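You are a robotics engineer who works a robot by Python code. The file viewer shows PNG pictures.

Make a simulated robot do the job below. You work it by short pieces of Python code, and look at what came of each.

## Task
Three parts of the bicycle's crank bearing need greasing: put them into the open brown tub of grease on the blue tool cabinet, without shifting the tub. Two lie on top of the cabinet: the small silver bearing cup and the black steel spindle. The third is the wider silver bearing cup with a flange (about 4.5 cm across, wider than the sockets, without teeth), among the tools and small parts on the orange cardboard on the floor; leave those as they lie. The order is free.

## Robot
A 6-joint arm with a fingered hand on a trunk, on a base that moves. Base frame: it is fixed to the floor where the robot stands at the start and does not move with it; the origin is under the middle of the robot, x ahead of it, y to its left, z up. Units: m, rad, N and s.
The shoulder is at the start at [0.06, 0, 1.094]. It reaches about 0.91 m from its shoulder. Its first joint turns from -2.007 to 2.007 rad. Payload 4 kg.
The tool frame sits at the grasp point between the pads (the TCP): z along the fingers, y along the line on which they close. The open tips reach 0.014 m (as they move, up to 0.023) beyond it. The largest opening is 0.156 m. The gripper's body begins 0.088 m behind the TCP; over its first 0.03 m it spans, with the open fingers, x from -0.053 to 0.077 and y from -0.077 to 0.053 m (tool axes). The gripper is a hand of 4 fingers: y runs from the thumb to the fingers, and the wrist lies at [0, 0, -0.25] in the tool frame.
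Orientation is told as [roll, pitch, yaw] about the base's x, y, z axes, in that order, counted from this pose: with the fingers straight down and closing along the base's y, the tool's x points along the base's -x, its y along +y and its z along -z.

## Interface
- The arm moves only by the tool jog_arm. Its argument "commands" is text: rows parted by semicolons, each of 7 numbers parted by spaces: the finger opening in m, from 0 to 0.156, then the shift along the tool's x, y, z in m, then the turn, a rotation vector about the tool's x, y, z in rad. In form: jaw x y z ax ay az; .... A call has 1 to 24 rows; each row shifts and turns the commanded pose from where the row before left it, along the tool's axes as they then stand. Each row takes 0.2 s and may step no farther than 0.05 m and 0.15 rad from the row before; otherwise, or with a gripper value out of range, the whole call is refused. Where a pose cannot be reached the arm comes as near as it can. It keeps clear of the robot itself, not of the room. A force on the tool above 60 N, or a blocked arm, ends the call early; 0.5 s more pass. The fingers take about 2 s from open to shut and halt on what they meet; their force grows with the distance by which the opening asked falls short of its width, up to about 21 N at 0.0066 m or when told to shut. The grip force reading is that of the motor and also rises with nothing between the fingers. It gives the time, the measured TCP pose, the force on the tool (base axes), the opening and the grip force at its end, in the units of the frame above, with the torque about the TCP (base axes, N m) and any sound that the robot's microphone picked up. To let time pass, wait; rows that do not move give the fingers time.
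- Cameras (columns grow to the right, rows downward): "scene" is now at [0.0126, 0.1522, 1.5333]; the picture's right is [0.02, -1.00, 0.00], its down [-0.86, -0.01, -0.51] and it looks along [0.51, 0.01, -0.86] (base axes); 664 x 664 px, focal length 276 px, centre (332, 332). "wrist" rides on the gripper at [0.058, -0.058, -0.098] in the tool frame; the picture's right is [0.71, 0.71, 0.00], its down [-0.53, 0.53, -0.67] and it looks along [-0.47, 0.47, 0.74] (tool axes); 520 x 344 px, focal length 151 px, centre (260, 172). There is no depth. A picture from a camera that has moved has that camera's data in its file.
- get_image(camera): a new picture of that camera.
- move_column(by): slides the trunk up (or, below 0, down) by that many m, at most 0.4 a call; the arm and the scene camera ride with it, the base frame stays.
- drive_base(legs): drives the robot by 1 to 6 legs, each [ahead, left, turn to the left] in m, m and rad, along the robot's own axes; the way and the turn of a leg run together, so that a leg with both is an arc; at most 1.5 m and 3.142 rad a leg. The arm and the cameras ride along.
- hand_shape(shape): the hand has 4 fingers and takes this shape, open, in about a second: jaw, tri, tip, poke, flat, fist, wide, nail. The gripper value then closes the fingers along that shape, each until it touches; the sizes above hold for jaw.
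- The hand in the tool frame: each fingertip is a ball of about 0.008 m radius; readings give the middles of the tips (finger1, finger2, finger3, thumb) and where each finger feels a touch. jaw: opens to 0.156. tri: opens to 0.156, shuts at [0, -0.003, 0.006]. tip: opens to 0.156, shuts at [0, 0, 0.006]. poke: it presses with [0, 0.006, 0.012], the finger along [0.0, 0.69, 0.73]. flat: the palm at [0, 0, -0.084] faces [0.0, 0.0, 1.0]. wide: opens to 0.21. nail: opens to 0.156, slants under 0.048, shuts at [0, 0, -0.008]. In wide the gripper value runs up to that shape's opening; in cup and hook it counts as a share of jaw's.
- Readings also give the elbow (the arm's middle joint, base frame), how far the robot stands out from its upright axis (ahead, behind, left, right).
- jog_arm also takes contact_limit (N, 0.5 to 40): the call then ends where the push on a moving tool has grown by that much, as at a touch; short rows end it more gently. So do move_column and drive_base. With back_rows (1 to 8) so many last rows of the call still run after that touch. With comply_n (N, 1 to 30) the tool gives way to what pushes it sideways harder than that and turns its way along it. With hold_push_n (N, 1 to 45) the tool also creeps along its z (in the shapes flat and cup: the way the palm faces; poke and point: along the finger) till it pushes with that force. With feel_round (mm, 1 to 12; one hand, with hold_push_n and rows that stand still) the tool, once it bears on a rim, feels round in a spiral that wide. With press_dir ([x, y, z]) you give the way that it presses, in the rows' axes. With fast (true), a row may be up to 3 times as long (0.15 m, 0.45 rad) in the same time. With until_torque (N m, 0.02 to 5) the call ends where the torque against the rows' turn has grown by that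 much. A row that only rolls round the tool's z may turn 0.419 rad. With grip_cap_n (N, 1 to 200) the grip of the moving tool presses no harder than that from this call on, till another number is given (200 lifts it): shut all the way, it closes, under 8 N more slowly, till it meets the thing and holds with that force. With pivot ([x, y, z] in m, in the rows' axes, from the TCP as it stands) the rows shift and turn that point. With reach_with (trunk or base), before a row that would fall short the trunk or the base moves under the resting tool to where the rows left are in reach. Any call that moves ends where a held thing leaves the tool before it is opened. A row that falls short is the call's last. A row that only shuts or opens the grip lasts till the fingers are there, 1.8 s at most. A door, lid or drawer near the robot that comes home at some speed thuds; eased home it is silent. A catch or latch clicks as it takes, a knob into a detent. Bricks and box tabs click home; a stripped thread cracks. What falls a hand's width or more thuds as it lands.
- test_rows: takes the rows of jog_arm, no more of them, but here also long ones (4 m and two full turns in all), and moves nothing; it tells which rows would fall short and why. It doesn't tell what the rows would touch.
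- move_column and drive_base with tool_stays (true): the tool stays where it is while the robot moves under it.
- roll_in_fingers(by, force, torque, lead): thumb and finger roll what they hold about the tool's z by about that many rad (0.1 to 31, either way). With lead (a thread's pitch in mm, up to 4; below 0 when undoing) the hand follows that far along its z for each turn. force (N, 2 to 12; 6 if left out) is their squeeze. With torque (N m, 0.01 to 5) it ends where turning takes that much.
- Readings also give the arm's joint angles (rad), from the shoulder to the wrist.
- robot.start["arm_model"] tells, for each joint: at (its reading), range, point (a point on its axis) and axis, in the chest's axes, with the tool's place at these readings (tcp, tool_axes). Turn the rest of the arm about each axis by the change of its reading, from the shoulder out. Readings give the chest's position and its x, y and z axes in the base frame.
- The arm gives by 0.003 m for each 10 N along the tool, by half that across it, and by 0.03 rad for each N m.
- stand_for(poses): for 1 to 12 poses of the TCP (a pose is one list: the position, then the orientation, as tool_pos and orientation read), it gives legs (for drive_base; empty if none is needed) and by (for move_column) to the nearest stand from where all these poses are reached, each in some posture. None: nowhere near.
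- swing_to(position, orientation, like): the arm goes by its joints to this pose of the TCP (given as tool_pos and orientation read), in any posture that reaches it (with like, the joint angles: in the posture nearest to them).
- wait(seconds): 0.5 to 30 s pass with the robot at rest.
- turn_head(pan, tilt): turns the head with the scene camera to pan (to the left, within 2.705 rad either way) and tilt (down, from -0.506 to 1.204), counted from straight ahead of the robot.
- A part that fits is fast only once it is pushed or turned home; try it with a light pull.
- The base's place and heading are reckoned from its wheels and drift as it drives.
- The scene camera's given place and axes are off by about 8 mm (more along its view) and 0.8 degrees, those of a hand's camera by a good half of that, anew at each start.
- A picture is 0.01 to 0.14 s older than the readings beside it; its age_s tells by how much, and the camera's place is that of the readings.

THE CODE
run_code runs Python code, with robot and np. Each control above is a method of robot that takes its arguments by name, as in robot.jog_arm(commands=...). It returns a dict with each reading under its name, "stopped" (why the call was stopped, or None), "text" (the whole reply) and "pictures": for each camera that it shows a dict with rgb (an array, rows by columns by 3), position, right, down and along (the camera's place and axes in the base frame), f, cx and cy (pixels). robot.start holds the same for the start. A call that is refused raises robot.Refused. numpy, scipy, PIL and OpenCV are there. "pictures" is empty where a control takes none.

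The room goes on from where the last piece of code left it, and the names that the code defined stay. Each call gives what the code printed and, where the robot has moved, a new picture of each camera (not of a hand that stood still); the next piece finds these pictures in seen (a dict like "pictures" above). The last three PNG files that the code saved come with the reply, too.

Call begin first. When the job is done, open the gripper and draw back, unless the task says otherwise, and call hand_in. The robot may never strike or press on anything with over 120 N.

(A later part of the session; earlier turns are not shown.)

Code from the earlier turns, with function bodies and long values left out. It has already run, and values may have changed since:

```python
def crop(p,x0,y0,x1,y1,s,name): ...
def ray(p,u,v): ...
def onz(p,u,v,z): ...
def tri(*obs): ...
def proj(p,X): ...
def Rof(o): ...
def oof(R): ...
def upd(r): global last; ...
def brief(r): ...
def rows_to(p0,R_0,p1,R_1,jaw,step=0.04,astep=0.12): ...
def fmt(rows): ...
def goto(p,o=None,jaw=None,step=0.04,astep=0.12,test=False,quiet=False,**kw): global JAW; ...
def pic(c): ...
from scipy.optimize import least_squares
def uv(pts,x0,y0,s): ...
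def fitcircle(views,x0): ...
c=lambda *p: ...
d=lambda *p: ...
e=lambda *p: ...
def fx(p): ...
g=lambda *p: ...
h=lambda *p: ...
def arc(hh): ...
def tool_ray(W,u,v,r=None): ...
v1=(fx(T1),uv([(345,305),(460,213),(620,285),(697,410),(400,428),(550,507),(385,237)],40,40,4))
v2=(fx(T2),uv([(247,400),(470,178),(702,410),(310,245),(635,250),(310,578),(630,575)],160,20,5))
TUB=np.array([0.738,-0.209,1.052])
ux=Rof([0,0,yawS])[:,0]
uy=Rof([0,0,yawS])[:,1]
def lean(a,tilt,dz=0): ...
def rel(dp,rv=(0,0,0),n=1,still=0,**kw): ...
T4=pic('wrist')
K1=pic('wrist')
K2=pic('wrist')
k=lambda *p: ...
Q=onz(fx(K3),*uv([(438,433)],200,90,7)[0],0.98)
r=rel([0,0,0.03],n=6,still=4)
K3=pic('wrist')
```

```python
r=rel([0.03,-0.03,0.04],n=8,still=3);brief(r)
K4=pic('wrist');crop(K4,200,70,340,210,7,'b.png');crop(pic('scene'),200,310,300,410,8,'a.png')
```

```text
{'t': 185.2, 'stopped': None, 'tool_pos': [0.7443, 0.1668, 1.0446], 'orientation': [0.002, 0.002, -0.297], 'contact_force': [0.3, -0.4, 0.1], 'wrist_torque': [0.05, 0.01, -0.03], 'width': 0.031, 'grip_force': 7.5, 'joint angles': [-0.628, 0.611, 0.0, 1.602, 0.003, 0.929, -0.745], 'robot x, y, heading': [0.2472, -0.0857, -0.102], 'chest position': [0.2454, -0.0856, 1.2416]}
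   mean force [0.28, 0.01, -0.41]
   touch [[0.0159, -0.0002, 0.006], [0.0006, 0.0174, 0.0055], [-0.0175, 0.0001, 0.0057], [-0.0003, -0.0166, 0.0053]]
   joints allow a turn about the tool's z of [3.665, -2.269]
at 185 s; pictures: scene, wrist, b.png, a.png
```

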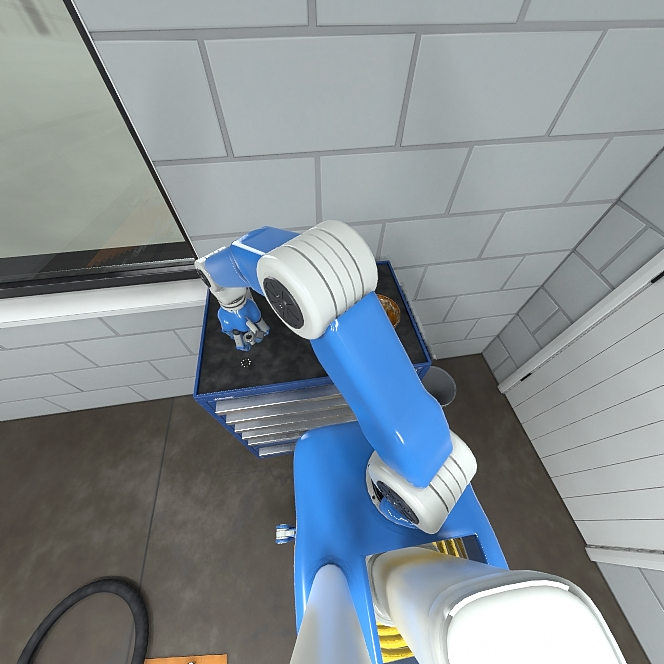

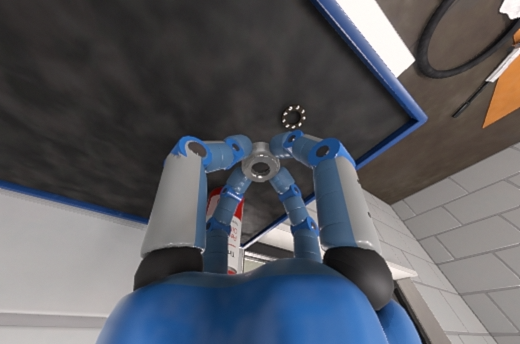

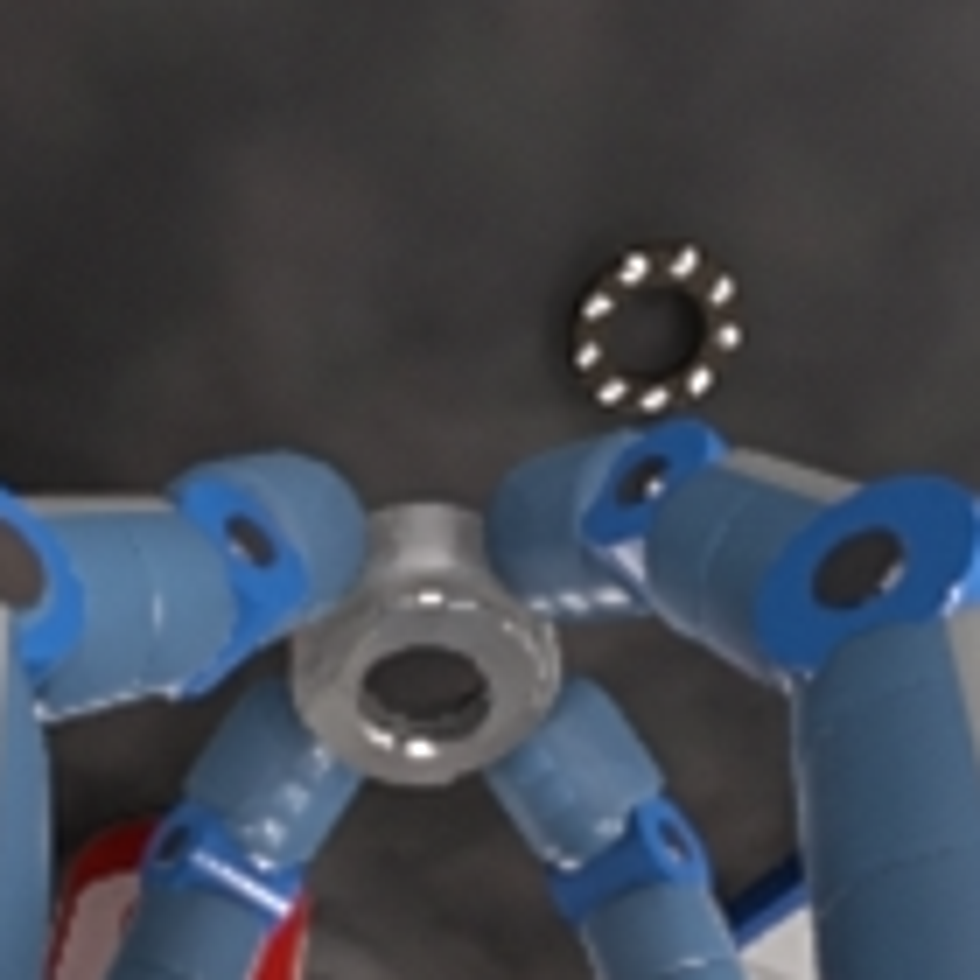

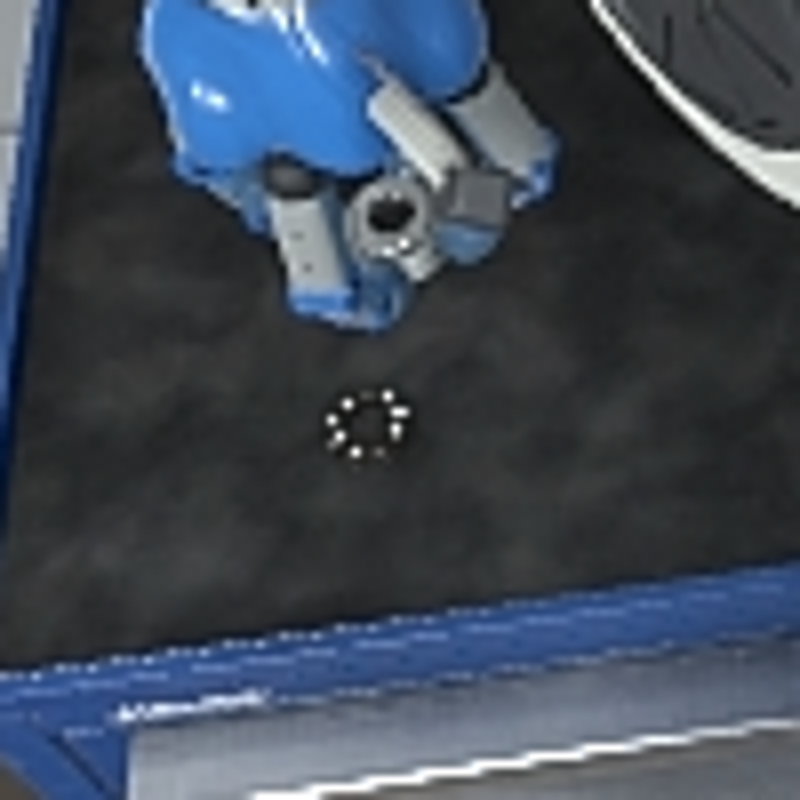

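```python
m=lambda *p:uv([p],160,0,5)[0]
lo=onz(fx(T4),*m(330,403),0.986)
for z in (1.03,1.04,1.05):
    hi=onz(fx(T4),*m(697,525),z);print(lo,hi,np.linalg.norm(hi-lo))
v4=(fx(T4),uv([(230,450),(490,160),(750,440),(490,730),(310,245),(675,245),(680,635),(290,635)],160,0,5))
print(fitcircle([v1,v2,v4],[0.75,-0.2,1.06,0.07]))
goto([0.73,0.10,1.13],[0,0,-0.4],step=0.015,quiet=True)
goto([0.735,-0.209,1.13],[0,0,-1.14],step=0.015)
K5=pic('wrist');crop(K5,160,20,360,200,5,'b.png')
```

```text
[ 0.7252 -0.2607  0.986 ] [ 0.7617 -0.1483  1.03  ] 0.12612896808293786
[ 0.7252 -0.2607  0.986 ] [ 0.7582 -0.1503  1.04  ] 0.12728572480740885
[ 0.7252 -0.2607  0.986 ] [ 0.7547 -0.1523  1.05  ] 0.12933433621309864
(array([ 0.7394, -0.2082,  1.0548,  0.0688]), np.float64(0.004904979357120934))
{'t': 192.0, 'stopped': None, 'tool_pos': [0.735, -0.2065, 1.1281], 'orientation': [-0.003, 0.005, -1.139], 'contact_force': [-0.2, -0.3, 0.3], 'wrist_torque': [0.04, 0.02, 0.0], 'width': 0.0312, 'grip_force': 7.4, 'joint angles': [0.166, 0.302, 0.0, 1.812, 0.002, 1.035, -0.698], 'robot x, y, heading': [0.2472, -0.0857, -0.102], 'chest position': [0.2457, -0.0854, 1.2416]}
   touch [[0.0161, -0.0013, 0.0058], [0.0005, 0.0167, 0.0047], [-0.0165, 0.0005, 0.0049], [-0.0007, -0.0169, 0.0052]]
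   joints allow a turn about the tool's z of [3.665, -2.269]
at 192 s; pictures: scene, wrist, b.png
```

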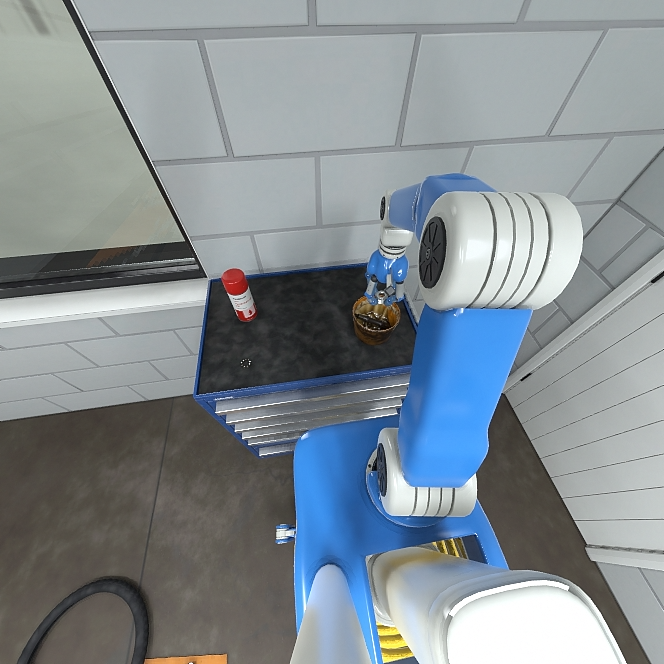

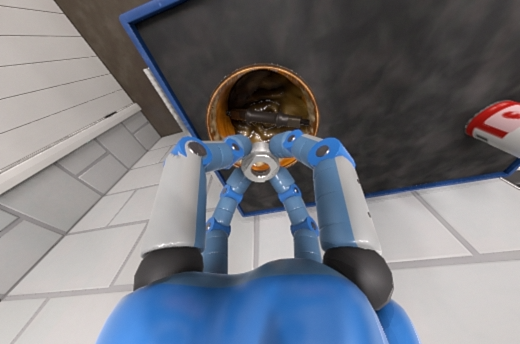

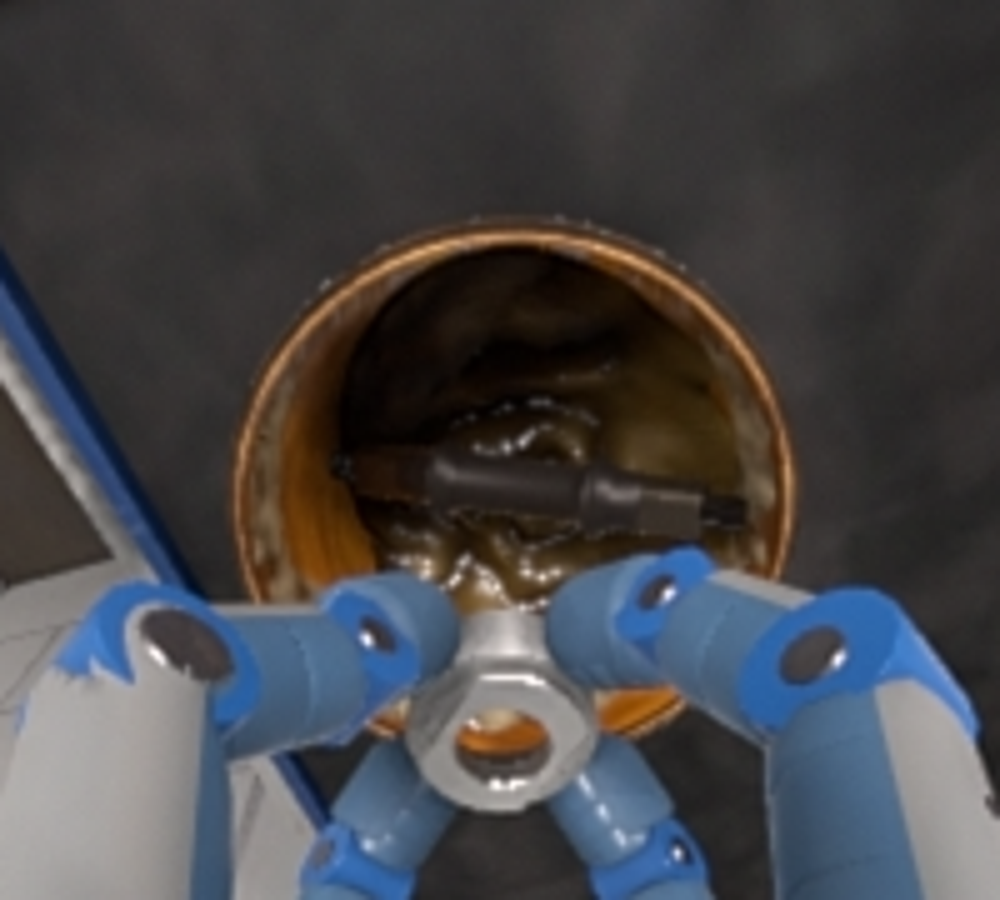

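```python
print('top end',tri((fx(T4),*m(697,525)),(fx(K5),*uv([(745,512)],160,20,5)[0])))
q=TUB+0.023*uy-0.003*ux
goto([q[0],q[1],1.085],[0,0,-1.14],step=0.008)
r=goto([q[0],q[1],1.03],[0,0,-1.14],step=0.003,contact_limit=2)
print(r['fingertips'])
K5=pic('wrist');crop(K5,140,40,380,240,4,'b.png');crop(pic('scene'),320,250,440,360,7,'a.png')
```

```text
top end (array([ 0.7667, -0.1453,  1.016 ]), [0.00018992157867645624, 0.00018992157867634918])
{'t': 193.8, 'stopped': None, 'tool_pos': [0.7603, -0.2224, 1.0854], 'orientation': [0.0, 0.001, -1.136], 'contact_force': [-0.6, 0.8, -0.6], 'wrist_torque': [0.03, -0.02, 0.0], 'width': 0.0311, 'grip_force': 8.3, 'joint angles': [0.183, 0.443, 0.0, 1.745, 0.002, 0.953, -0.716], 'robot x, y, heading': [0.2472, -0.0857, -0.102], 'chest position': [0.2454, -0.0855, 1.2416]}
   touch [[0.0165, -0.0006, 0.0044], [-0.0002, 0.0167, 0.0049], [-0.0164, -0.0009, 0.006], [0.0006, -0.0174, 0.0053]]
   joints allow a turn about the tool's z of [3.665, -2.269]
{'t': 198.1, 'stopped': "stopped in row 19: the force on the tool changed by as much as was asked; the commanded pose now lies on the row's line, as far along as the tool got", 'tool_pos': [0.7575, -0.22, 1.0364], 'orientation': [0.005, -0.003, -1.136], 'contact_force': [-0.3, 0.1, -0.7], 'wrist_torque': [0.01, 0.0, 0.03], 'width': 0.0306, 'grip_force': 6.6, 'joint angles': [0.176, 0.515, 0.0, 1.791, -0.002, 0.833, -0.707], 'robot x, y, heading': [0.2472, -0.0857, -0.102], 'chest position': [0.2451, -0.0855, 1.2416]}
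   touch [[0.0183, -0.0003, 0.0062], [0.0013, 0.0166, 0.0053], [-0.0164, -0.0002, 0.0067], [-0.0007, -0.0172, 0.005]]
   joints allow a turn about the tool's z of [3.665, -2.269]
   stopped in row 19 the force on the tool changed by as much as was asked; the commanded pose now lies on the row's line, as far along as the tool got
[[0.0218, -0.0014, 0.0062], [0.0003, 0.0219, 0.0057], [-0.0232, 0.0, 0.0061], [-0.0004, -0.0218, 0.0069]]
at 198 s; pictures: scene, wrist, b.png, a.png
```

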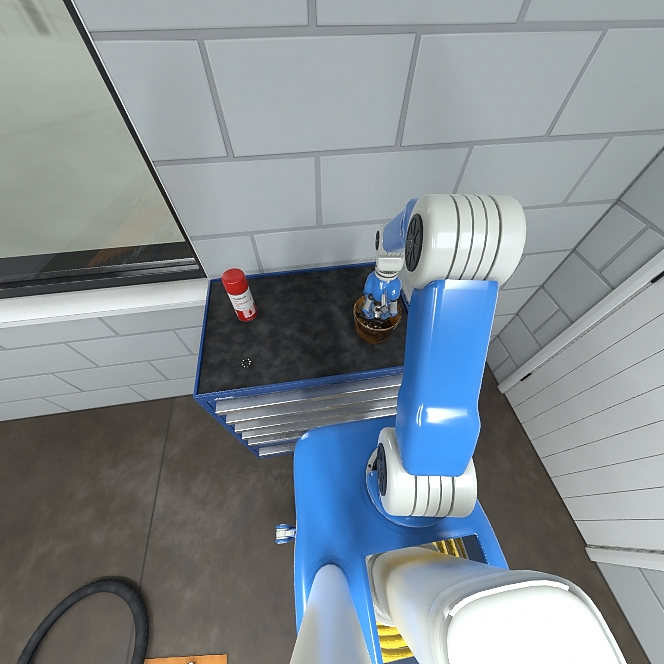

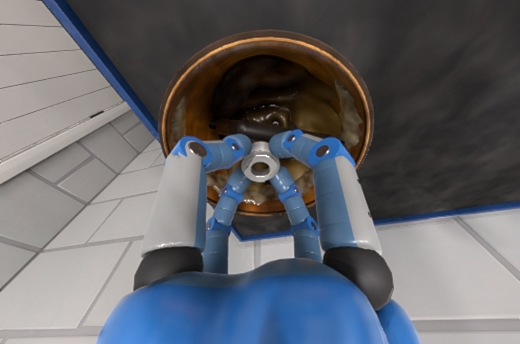

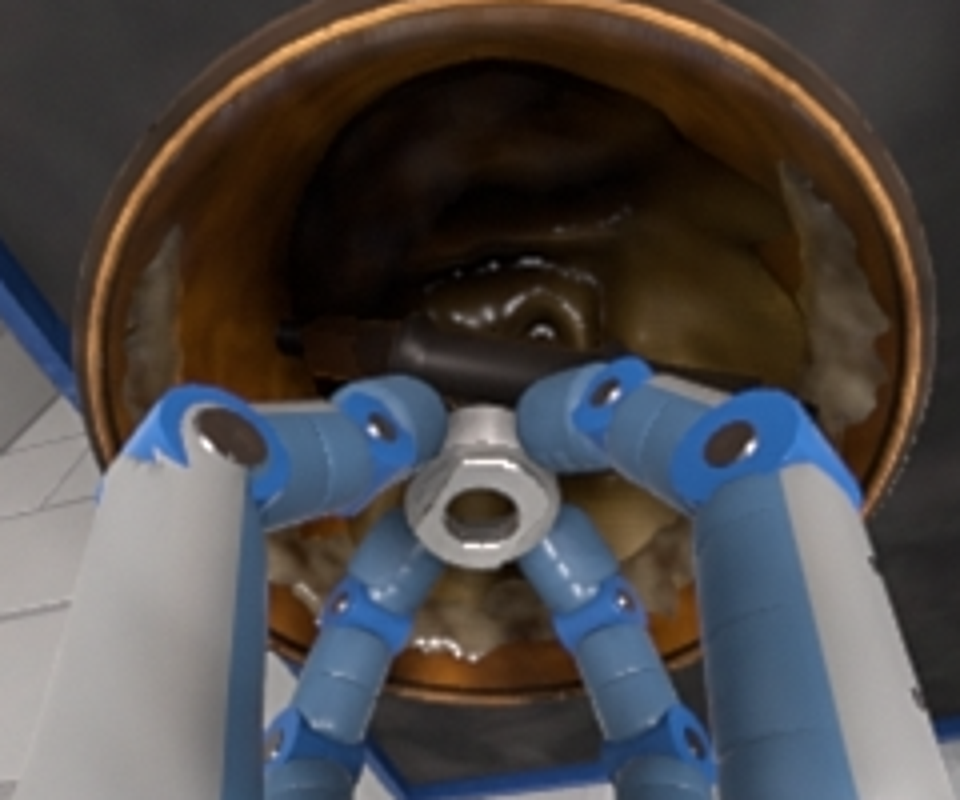

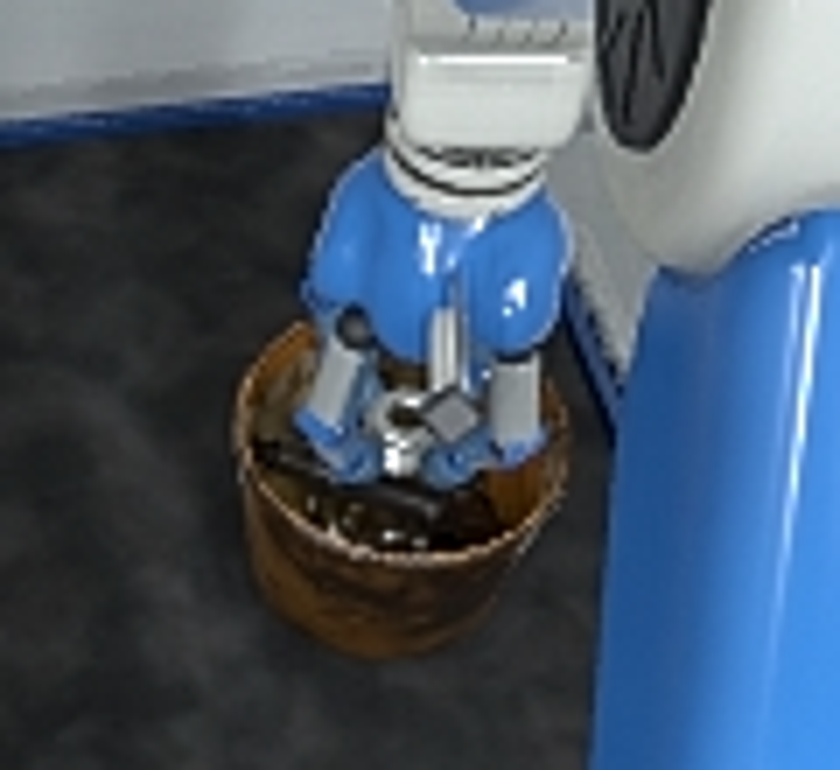

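```python
r=rel(-0.004*uy+[0,0,0.002],n=2,still=2)
r=upd(robot.jog_arm(commands="0.038 0 0 0 0 0 0; 0.038 0 0 0 0 0 0; 0.038 0 0 0 0 0 0"));JAW=0.038;brief(r)
K6=pic('wrist');crop(K6,140,40,380,240,4,'c.png')
r=rel([0,0,0.09],n=12,still=2);brief(r)
K5=pic('wrist');crop(K5,160,20,360,200,5,'b.png');crop(pic('scene'),320,250,440,360,7,'a.png')
```

```text
{'t': 200.8, 'stopped': None, 'tool_pos': [0.7548, -0.2183, 1.0393], 'orientation': [0.002, -0.004, -1.146], 'contact_force': [-0.1, 0.0, 1.3], 'wrist_torque': [0.01, 0.02, 0.03], 'width': 0.0368, 'grip_force': 0.0, 'joint angles': [0.176, 0.503, 0.0, 1.799, -0.002, 0.836, -0.7], 'robot x, y, heading': [0.2472, -0.0857, -0.102], 'chest position': [0.2453, -0.0856, 1.2416]}
   mean force [0.16, -0.13, 0.16]
   touch [[0.0281, 0.0036, 0.0118], None, None, None]
   joints allow a turn about the tool's z of [3.665, -2.269]
{'t': 203.7, 'stopped': None, 'tool_pos': [0.7544, -0.2169, 1.129], 'orientation': [0.0, -0.004, -1.146], 'contact_force': [-0.2, -1.3, 0.6], 'wrist_torque': [0.0, 0.0, 0.01], 'width': 0.0381, 'grip_force': 0.1, 'joint angles': [0.173, 0.356, 0.0, 1.73, -0.002, 1.052, -0.695], 'robot x, y, heading': [0.2472, -0.0857, -0.102], 'chest position': [0.2458, -0.0855, 1.2416]}
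   mean force [0.23, -0.19, 0.32]
   joints allow a turn about the tool's z of [3.665, -2.269]
at 204 s; pictures: scene, wrist, c.png, b.png, a.png
```

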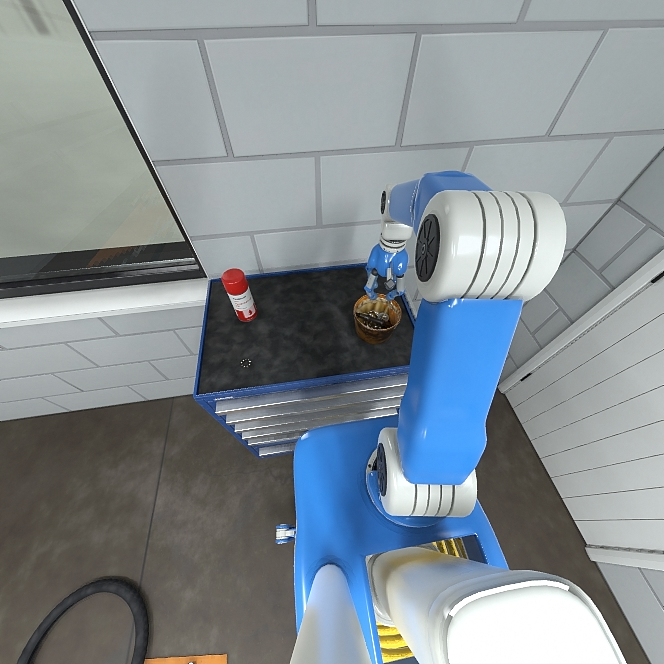

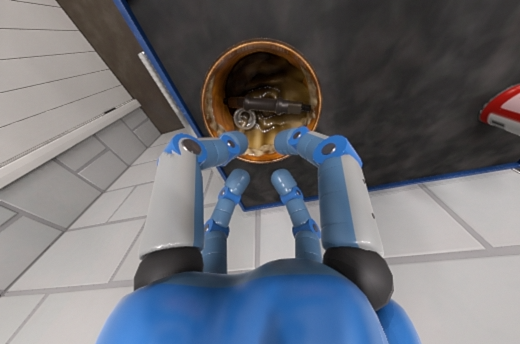

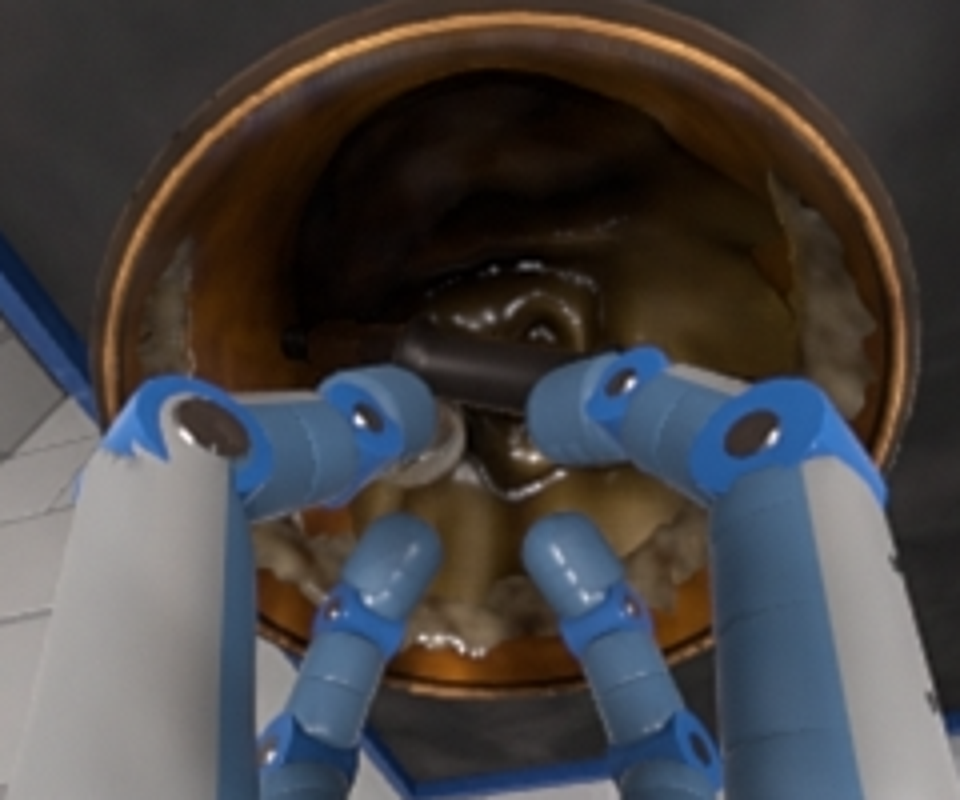

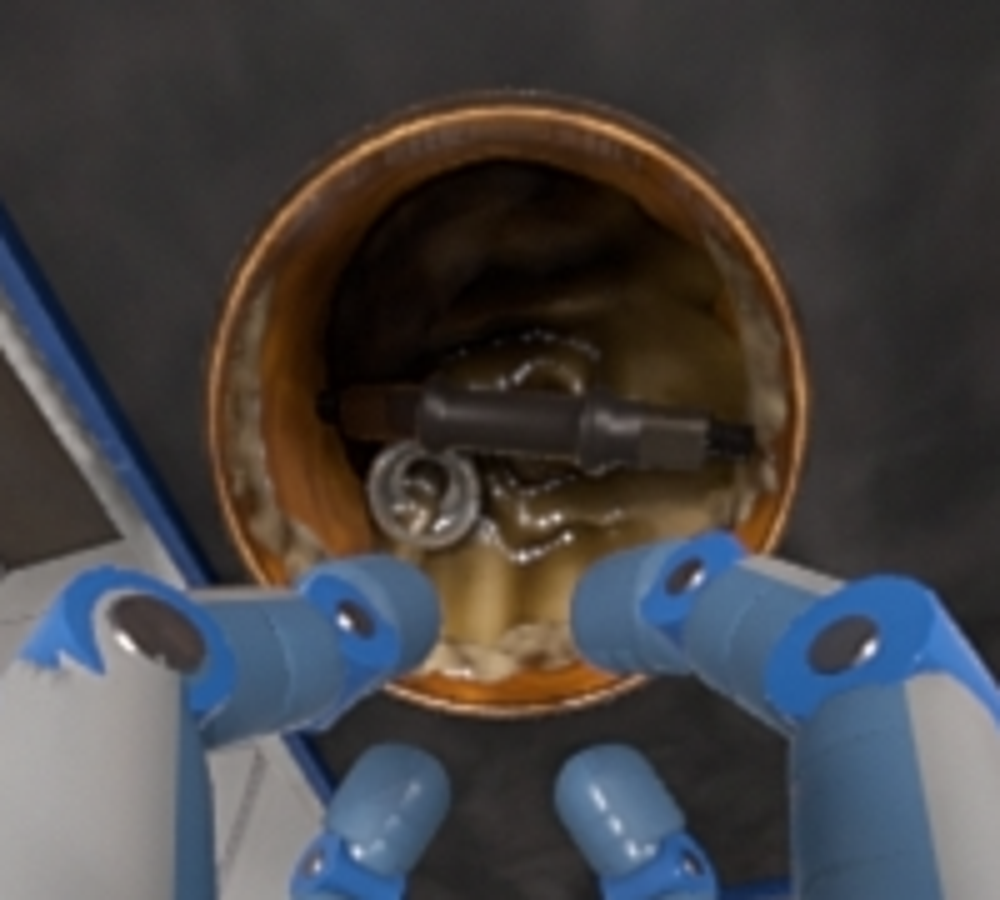

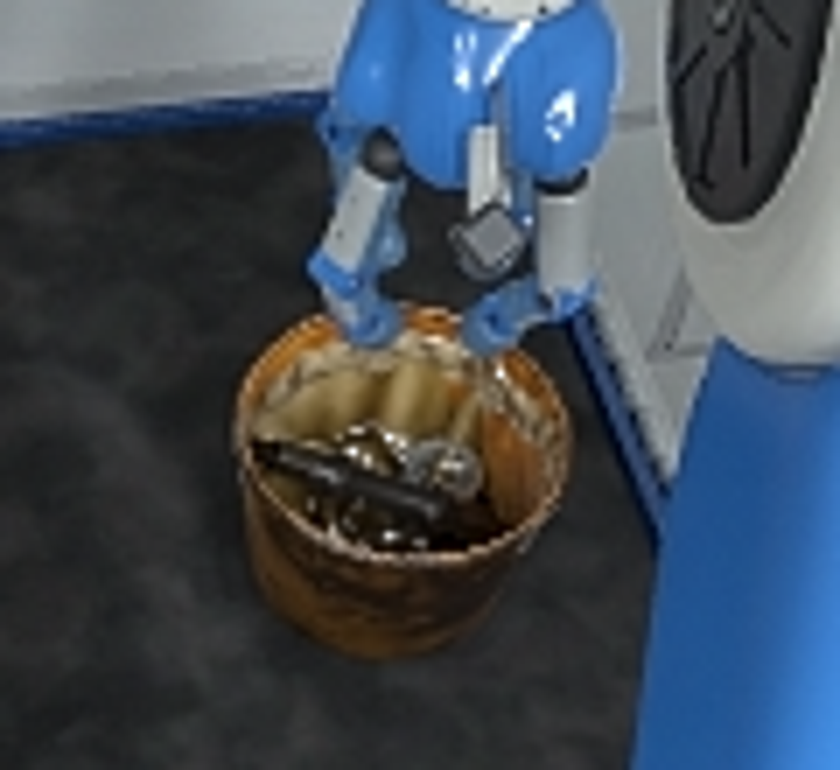

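```python
def fitxy(view,z=1.052):
    Pp=np.array([onz(view[0],u,v,z)[:2] for u,v in view[1]])
    s=least_squares(lambda x:np.hypot(*(Pp-x[:2]).T)-x[2],[0.74,-0.21,0.07]);return s.x
v5=(fx(K5),uv([(208,410),(515,92),(812,410),(510,718),(300,185),(728,185),(255,575),(775,555)],160,20,5))
print('before spindle',fitxy(v2),'after spindle',fitxy(v4),'now',fitxy(v5))
goto([0.66,-0.13,1.20],[0,0,-0.9],step=0.025,quiet=True)
r=upd(robot.drive_base(legs=[[-0.22,0,0]]));brief(r)
upd(robot.turn_head(pan=1.5,tilt=1.1))
for yaw in (0.785,):
  for z in (0.015,0.1):
    print(robot.stand_for(poses=[[-0.045,0.735,z,0,0,yaw]])['text'])
```

```text
before spindle [ 0.737  -0.21    0.0693] after spindle [ 0.7439 -0.2094  0.0696] now [ 0.7443 -0.2117  0.0695]
{'t': 210.3, 'stopped': None, 'tool_pos': [0.4365, -0.1071, 1.2015], 'orientation': [-0.004, 0.001, -0.89], 'contact_force': [-0.3, 0.4, 0.4], 'wrist_torque': [0.04, -0.01, -0.04], 'width': 0.0381, 'grip_force': 0.0, 'joint angles': [0.017, -0.063, 0.0, 2.033, -0.002, 1.173, -0.787], 'robot x, y, heading': [0.0246, -0.0649, -0.089], 'chest position': [0.0271, -0.063, 1.2428]}
legs: [[-0.225, 0.375, 0.0]]
by: -0.7
legs: [[-0.225, 0.3, 0.0]]
by: -0.7
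at 212 s; pictures: scene, wrist
```

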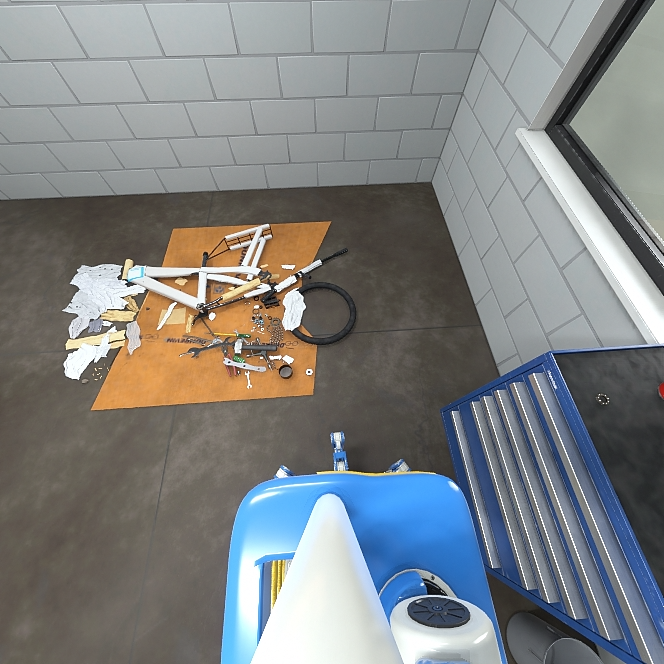

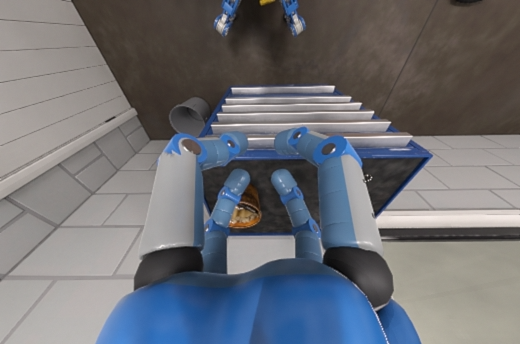

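```python
S5=seen['scene'];print(onz(S5,309.3,372,0.015),onz(S5,312,395,0),onz(S5,91,410,0))
r=upd(robot.drive_base(legs=[[0,0,1.66],[0.20,0.07,0]]));brief(r)
upd(robot.turn_head(pan=0.0,tilt=1.1))
```

```text
[-0.0613  0.7394  0.015 ] [-0.0634  0.5959  0.    ] [-1.3777  0.7166  0.    ]
{'t': 226.9, 'stopped': None, 'tool_pos': [-0.0399, 0.5537, 1.2], 'orientation': [-0.002, 0.0, 0.774], 'contact_force': [-0.3, -0.1, -0.9], 'wrist_torque': [-0.02, -0.02, -0.02], 'width': 0.0381, 'grip_force': 0.1, 'joint angles': [0.016, -0.061, 0.0, 2.033, -0.002, 1.173, -0.787], 'robot x, y, heading': [-0.0427, 0.1376, 1.574], 'chest position': [-0.0459, 0.1399, 1.2428]}
at 229 s; pictures: scene, wrist
```

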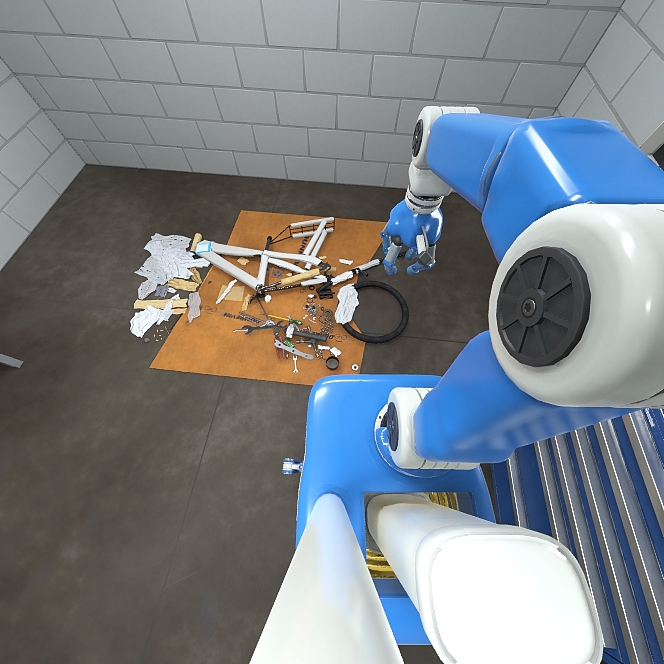

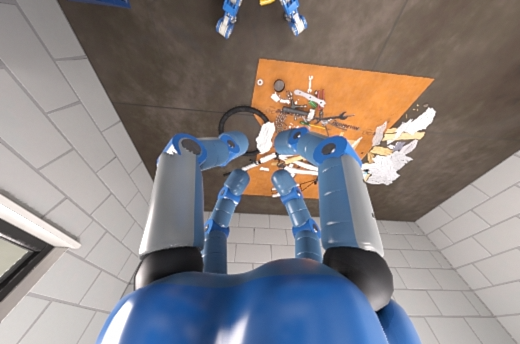

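```python
goto([-0.05,0.72,1.13],[0,0,0.785],step=0.04,jaw=0.075)
r=upd(robot.move_column(by=-0.4));brief(r)
r=upd(robot.move_column(by=-0.36));brief(r);print(r['trunk travel left (down, up)'])
F1=pic('wrist');crop(F1,160,0,460,200,4,'a.png')
upd(robot.turn_head(pan=0.2,tilt=0.8))
F1s=pic('scene')
```

```text
{'t': 231.1, 'stopped': None, 'tool_pos': [-0.0494, 0.7226, 1.1266], 'orientation': [-0.002, 0.001, 0.782], 'contact_force': [-0.2, -0.2, -0.2], 'wrist_torque': [-0.01, 0.0, 0.03], 'width': 0.075, 'grip_force': 0.0, 'joint angles': [-0.007, 0.539, 0.0, 1.463, -0.002, 1.143, -0.771], 'robot x, y, heading': [-0.0428, 0.1379, 1.574], 'chest position': [-0.0456, 0.1402, 1.2428]}
   joints allow a turn about the tool's z of [3.665, -2.094]
{'t': 236.6, 'stopped': None, 'tool_pos': [-0.0485, 0.7235, 0.7263], 'orientation': [-0.002, 0.001, 0.782], 'contact_force': [-0.7, 0.4, 0.8], 'wrist_torque': [0.01, 0.02, 0.03], 'width': 0.075, 'grip_force': 0.0, 'joint angles': [-0.007, 0.538, 0.0, 1.463, -0.003, 1.145, -0.771], 'robot x, y, heading': [-0.0428, 0.1379, 1.574], 'chest position': [-0.044, 0.1407, 0.8417]}
{'t': 241.5, 'stopped': None, 'tool_pos': [-0.048, 0.7227, 0.3672], 'orientation': [-0.002, 0.001, 0.782], 'contact_force': [0.4, 0.1, 0.2], 'wrist_torque': [0.03, 0.01, 0.02], 'width': 0.075, 'grip_force': 0.1, 'joint angles': [-0.007, 0.539, 0.0, 1.464, -0.003, 1.14, -0.771], 'robot x, y, heading': [-0.0428, 0.1379, 1.574], 'chest position': [-0.0438, 0.1395, 0.4841]}
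[-0.037, 0.953]
at 243 s; pictures: scene, wrist, a.png
```

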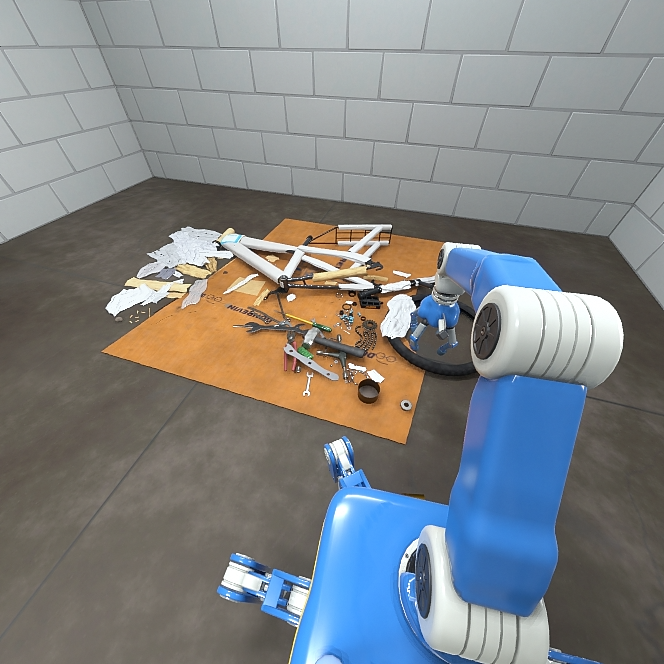

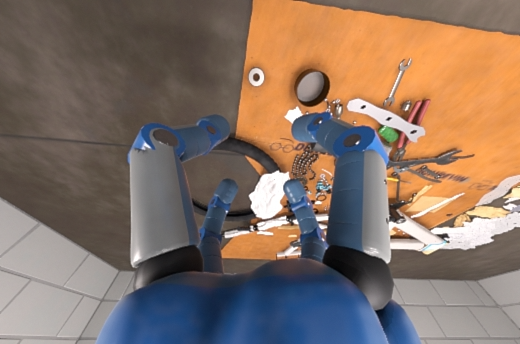

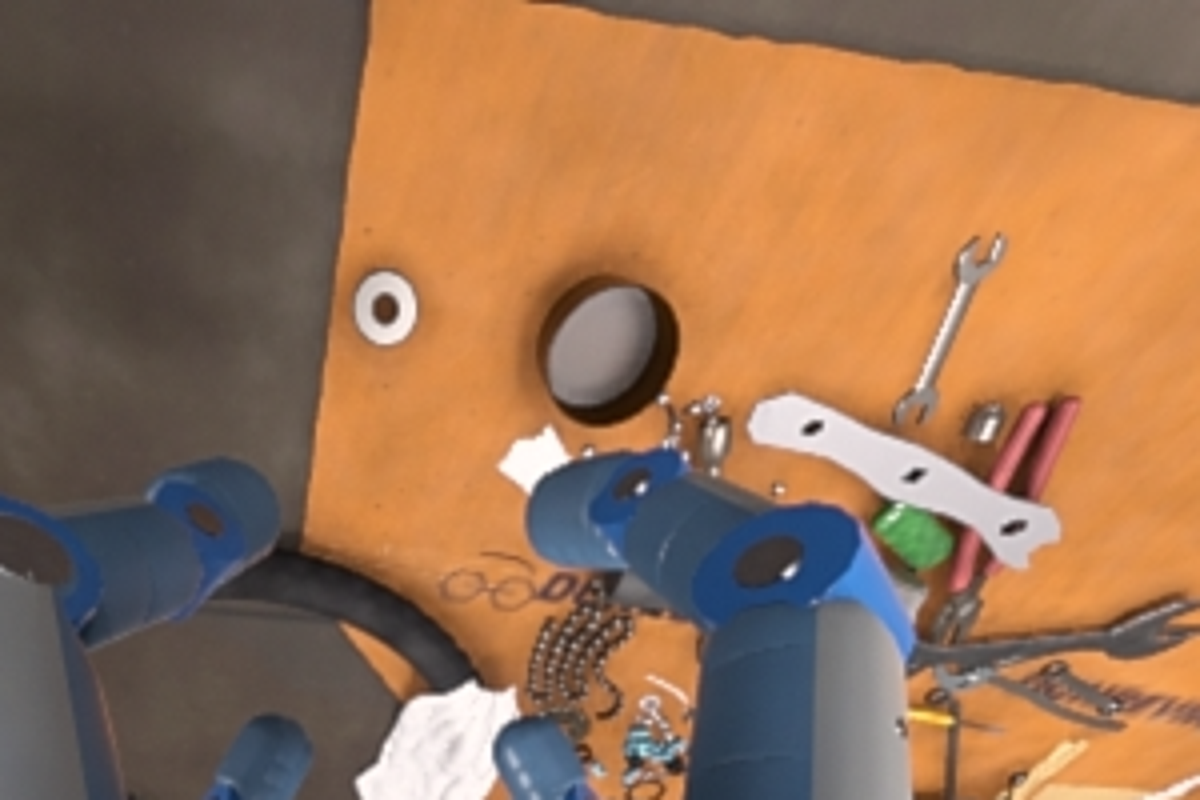

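```python
crop(F1s,230,260,430,430,6,'a.png')
Q=onz(fx(F1),160+386/4,309/4,0.018);print(Q)
goto([Q[0],Q[1]-0.02,0.16],[0,0,0.785],step=0.03);F2=pic('wrist')
goto([Q[0],Q[1]-0.03,0.08],[0,0,0.785],step=0.02);F3=pic('wrist')
crop(F2,200,70,320,190,7,'b.png');crop(F3,200,90,320,210,7,'c.png')
```

```text
[-0.0343  0.7177  0.018 ]
{'t': 245.3, 'stopped': None, 'tool_pos': [-0.0328, 0.6966, 0.1584], 'orientation': [0.002, -0.002, 0.79], 'contact_force': [-0.5, 0.1, -0.9], 'wrist_torque': [0.0, -0.01, 0.03], 'width': 0.075, 'grip_force': 0.0, 'joint angles': [0.026, 0.84, 0.0, 1.649, 0.0, 0.649, -0.815], 'robot x, y, heading': [-0.0428, 0.1379, 1.574], 'chest position': [-0.0438, 0.1395, 0.484]}
   joints allow a turn about the tool's z of [3.84, -2.094]
{'t': 246.6, 'stopped': None, 'tool_pos': [-0.0369, 0.6888, 0.0805], 'orientation': [-0.001, -0.002, 0.783], 'contact_force': [0.1, -1.4, -0.3], 'wrist_torque': [0.0, 0.03, 0.0], 'width': 0.075, 'grip_force': 0.2, 'joint angles': [0.017, 1.019, 0.0, 1.602, 0.0, 0.52, -0.798], 'robot x, y, heading': [-0.0428, 0.1379, 1.574], 'chest position': [-0.0438, 0.1395, 0.484]}
   joints allow a turn about the tool's z of [3.84, -2.094]
at 247 s; pictures: scene, wrist, a.png, b.png, c.png
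```

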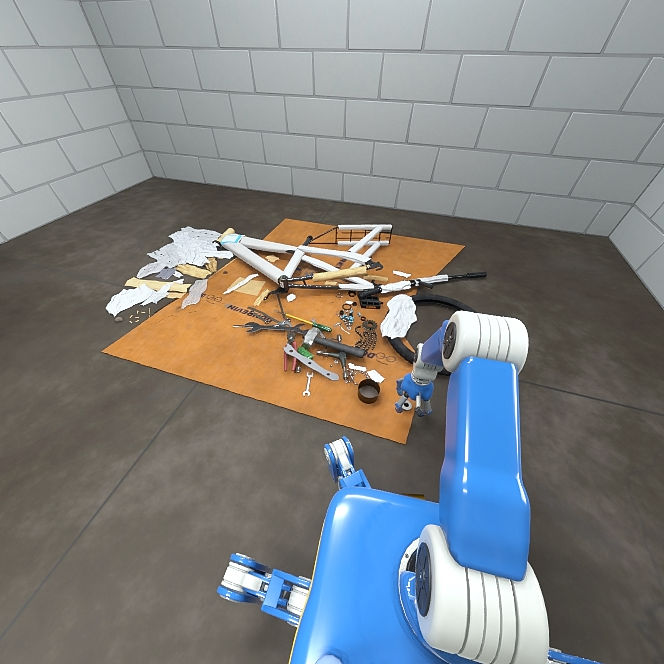

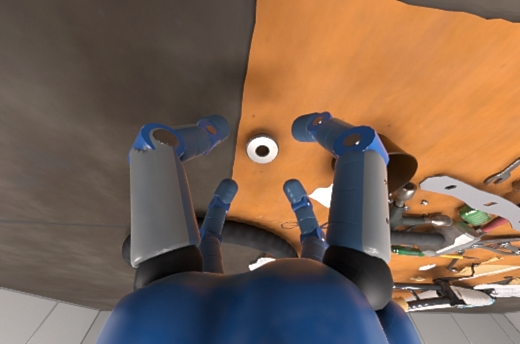

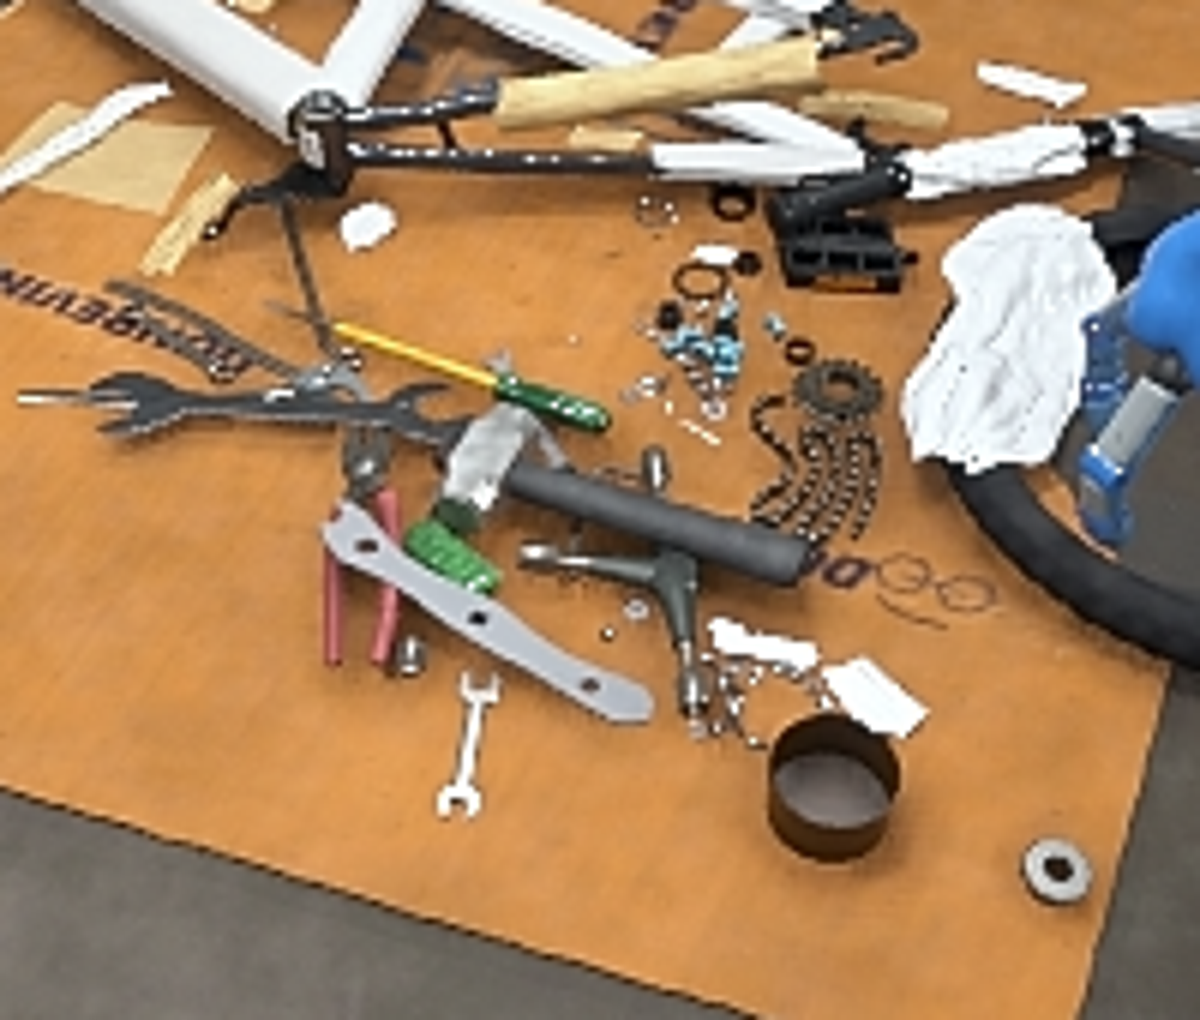

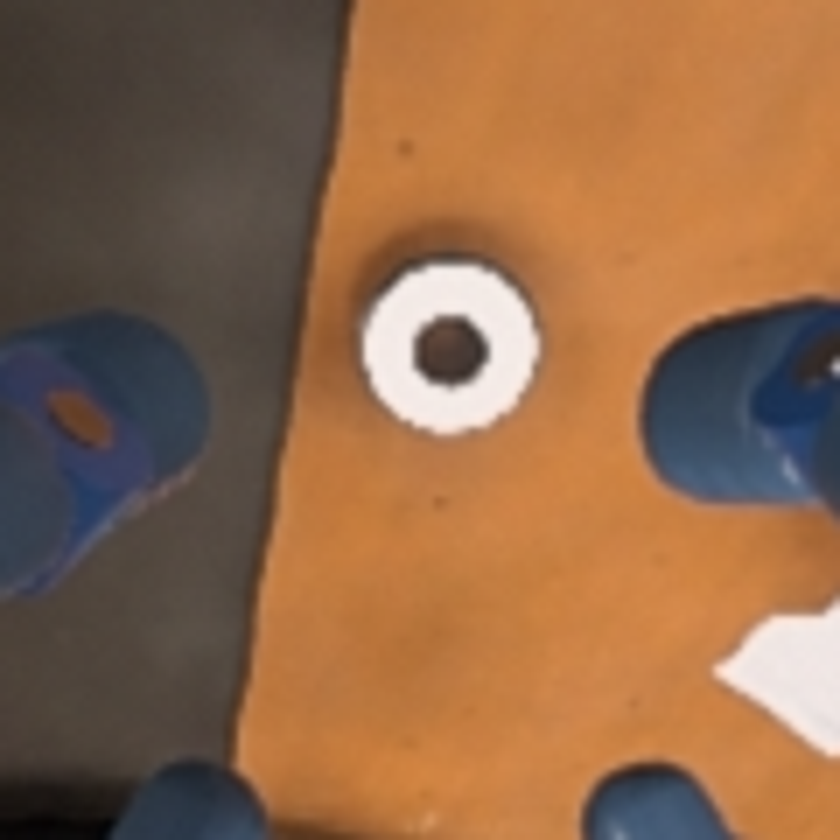

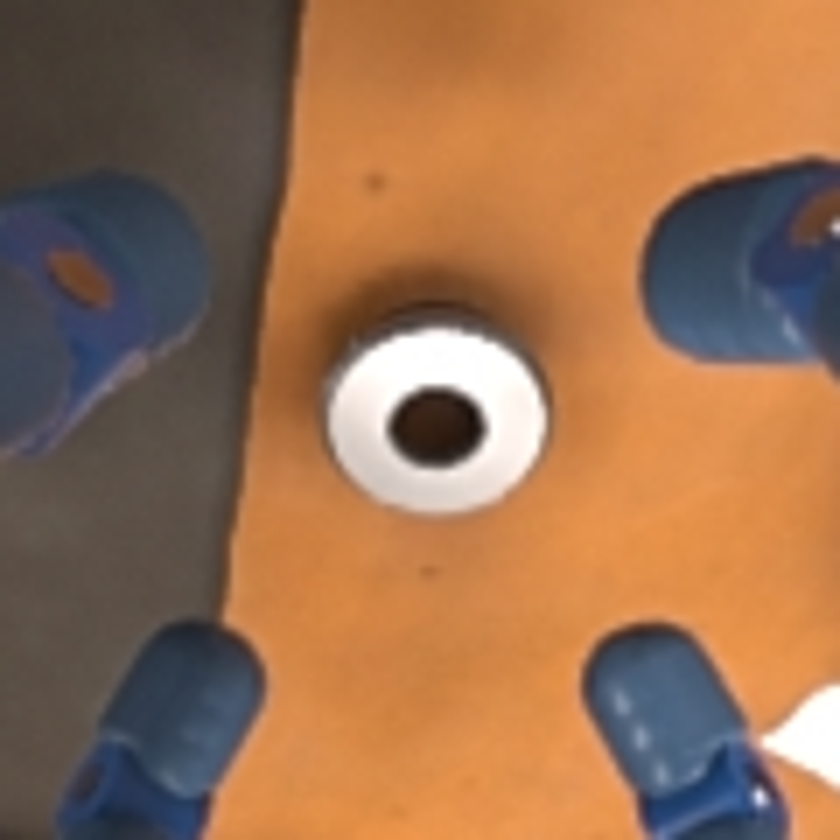

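```python
k3=lambda *p:uv([p],200,90,7)[0]
print(tri((fx(F2),*k(451,350)),(fx(F3),*k3(437,427)),(fx(F1),160+386/4,309/4)))
print('spot',tri((fx(F2),*k(405,149)),(fx(F3),*k3(375,181))),tri((fx(F2),*k(440,502)),(fx(F3),*k3(428,572))))
for z in (0.015,0.02):
    print(onz(fx(F3),*k3(437,427),z),onz(fx(F2),*k(451,350),z),np.linalg.norm(onz(fx(F3),*k3(322,415),z)-onz(fx(F3),*k3(552,415),z)))
Q=onz(fx(F3),*k3(437,427),0.018)
goto([Q[0],Q[1],0.045],[0,0,0.785],step=0.01,jaw=0.07);F4=pic('wrist');crop(F4,200,90,320,210,7,'c.png')
```

```text
(array([-0.0359,  0.7175,  0.0155]), [0.000995781666961891, 0.0016368713342502532, 0.0017632320572603135])
spot (array([-0.0263,  0.6774,  0.0015]), [0.000849420525708753, 0.0008494205257086466]) (array([-0.0347,  0.7633,  0.0052]), [0.0007868966120158416, 0.0007868966120158475])
[-0.0375  0.7184  0.015 ] [-0.036   0.7167  0.015 ] 0.04235311167120115
[-0.0375  0.715   0.02  ] [-0.0359  0.7146  0.02  ] 0.04106264513642964
{'t': 248.0, 'stopped': None, 'tool_pos': [-0.0377, 0.7158, 0.0465], 'orientation': [-0.001, 0.0, 0.783], 'contact_force': [0.5, -0.5, 0.1], 'wrist_torque': [-0.01, -0.02, 0.01], 'width': 0.0685, 'grip_force': 0.0, 'joint angles': [0.016, 1.164, 0.0, 1.415, 0.0, 0.562, -0.796], 'robot x, y, heading': [-0.0428, 0.1379, 1.574], 'chest position': [-0.0438, 0.1395, 0.484]}
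   joints allow a turn about the tool's z of [3.84, -2.094]
at 248 s; pictures: scene, wrist, c.png
```

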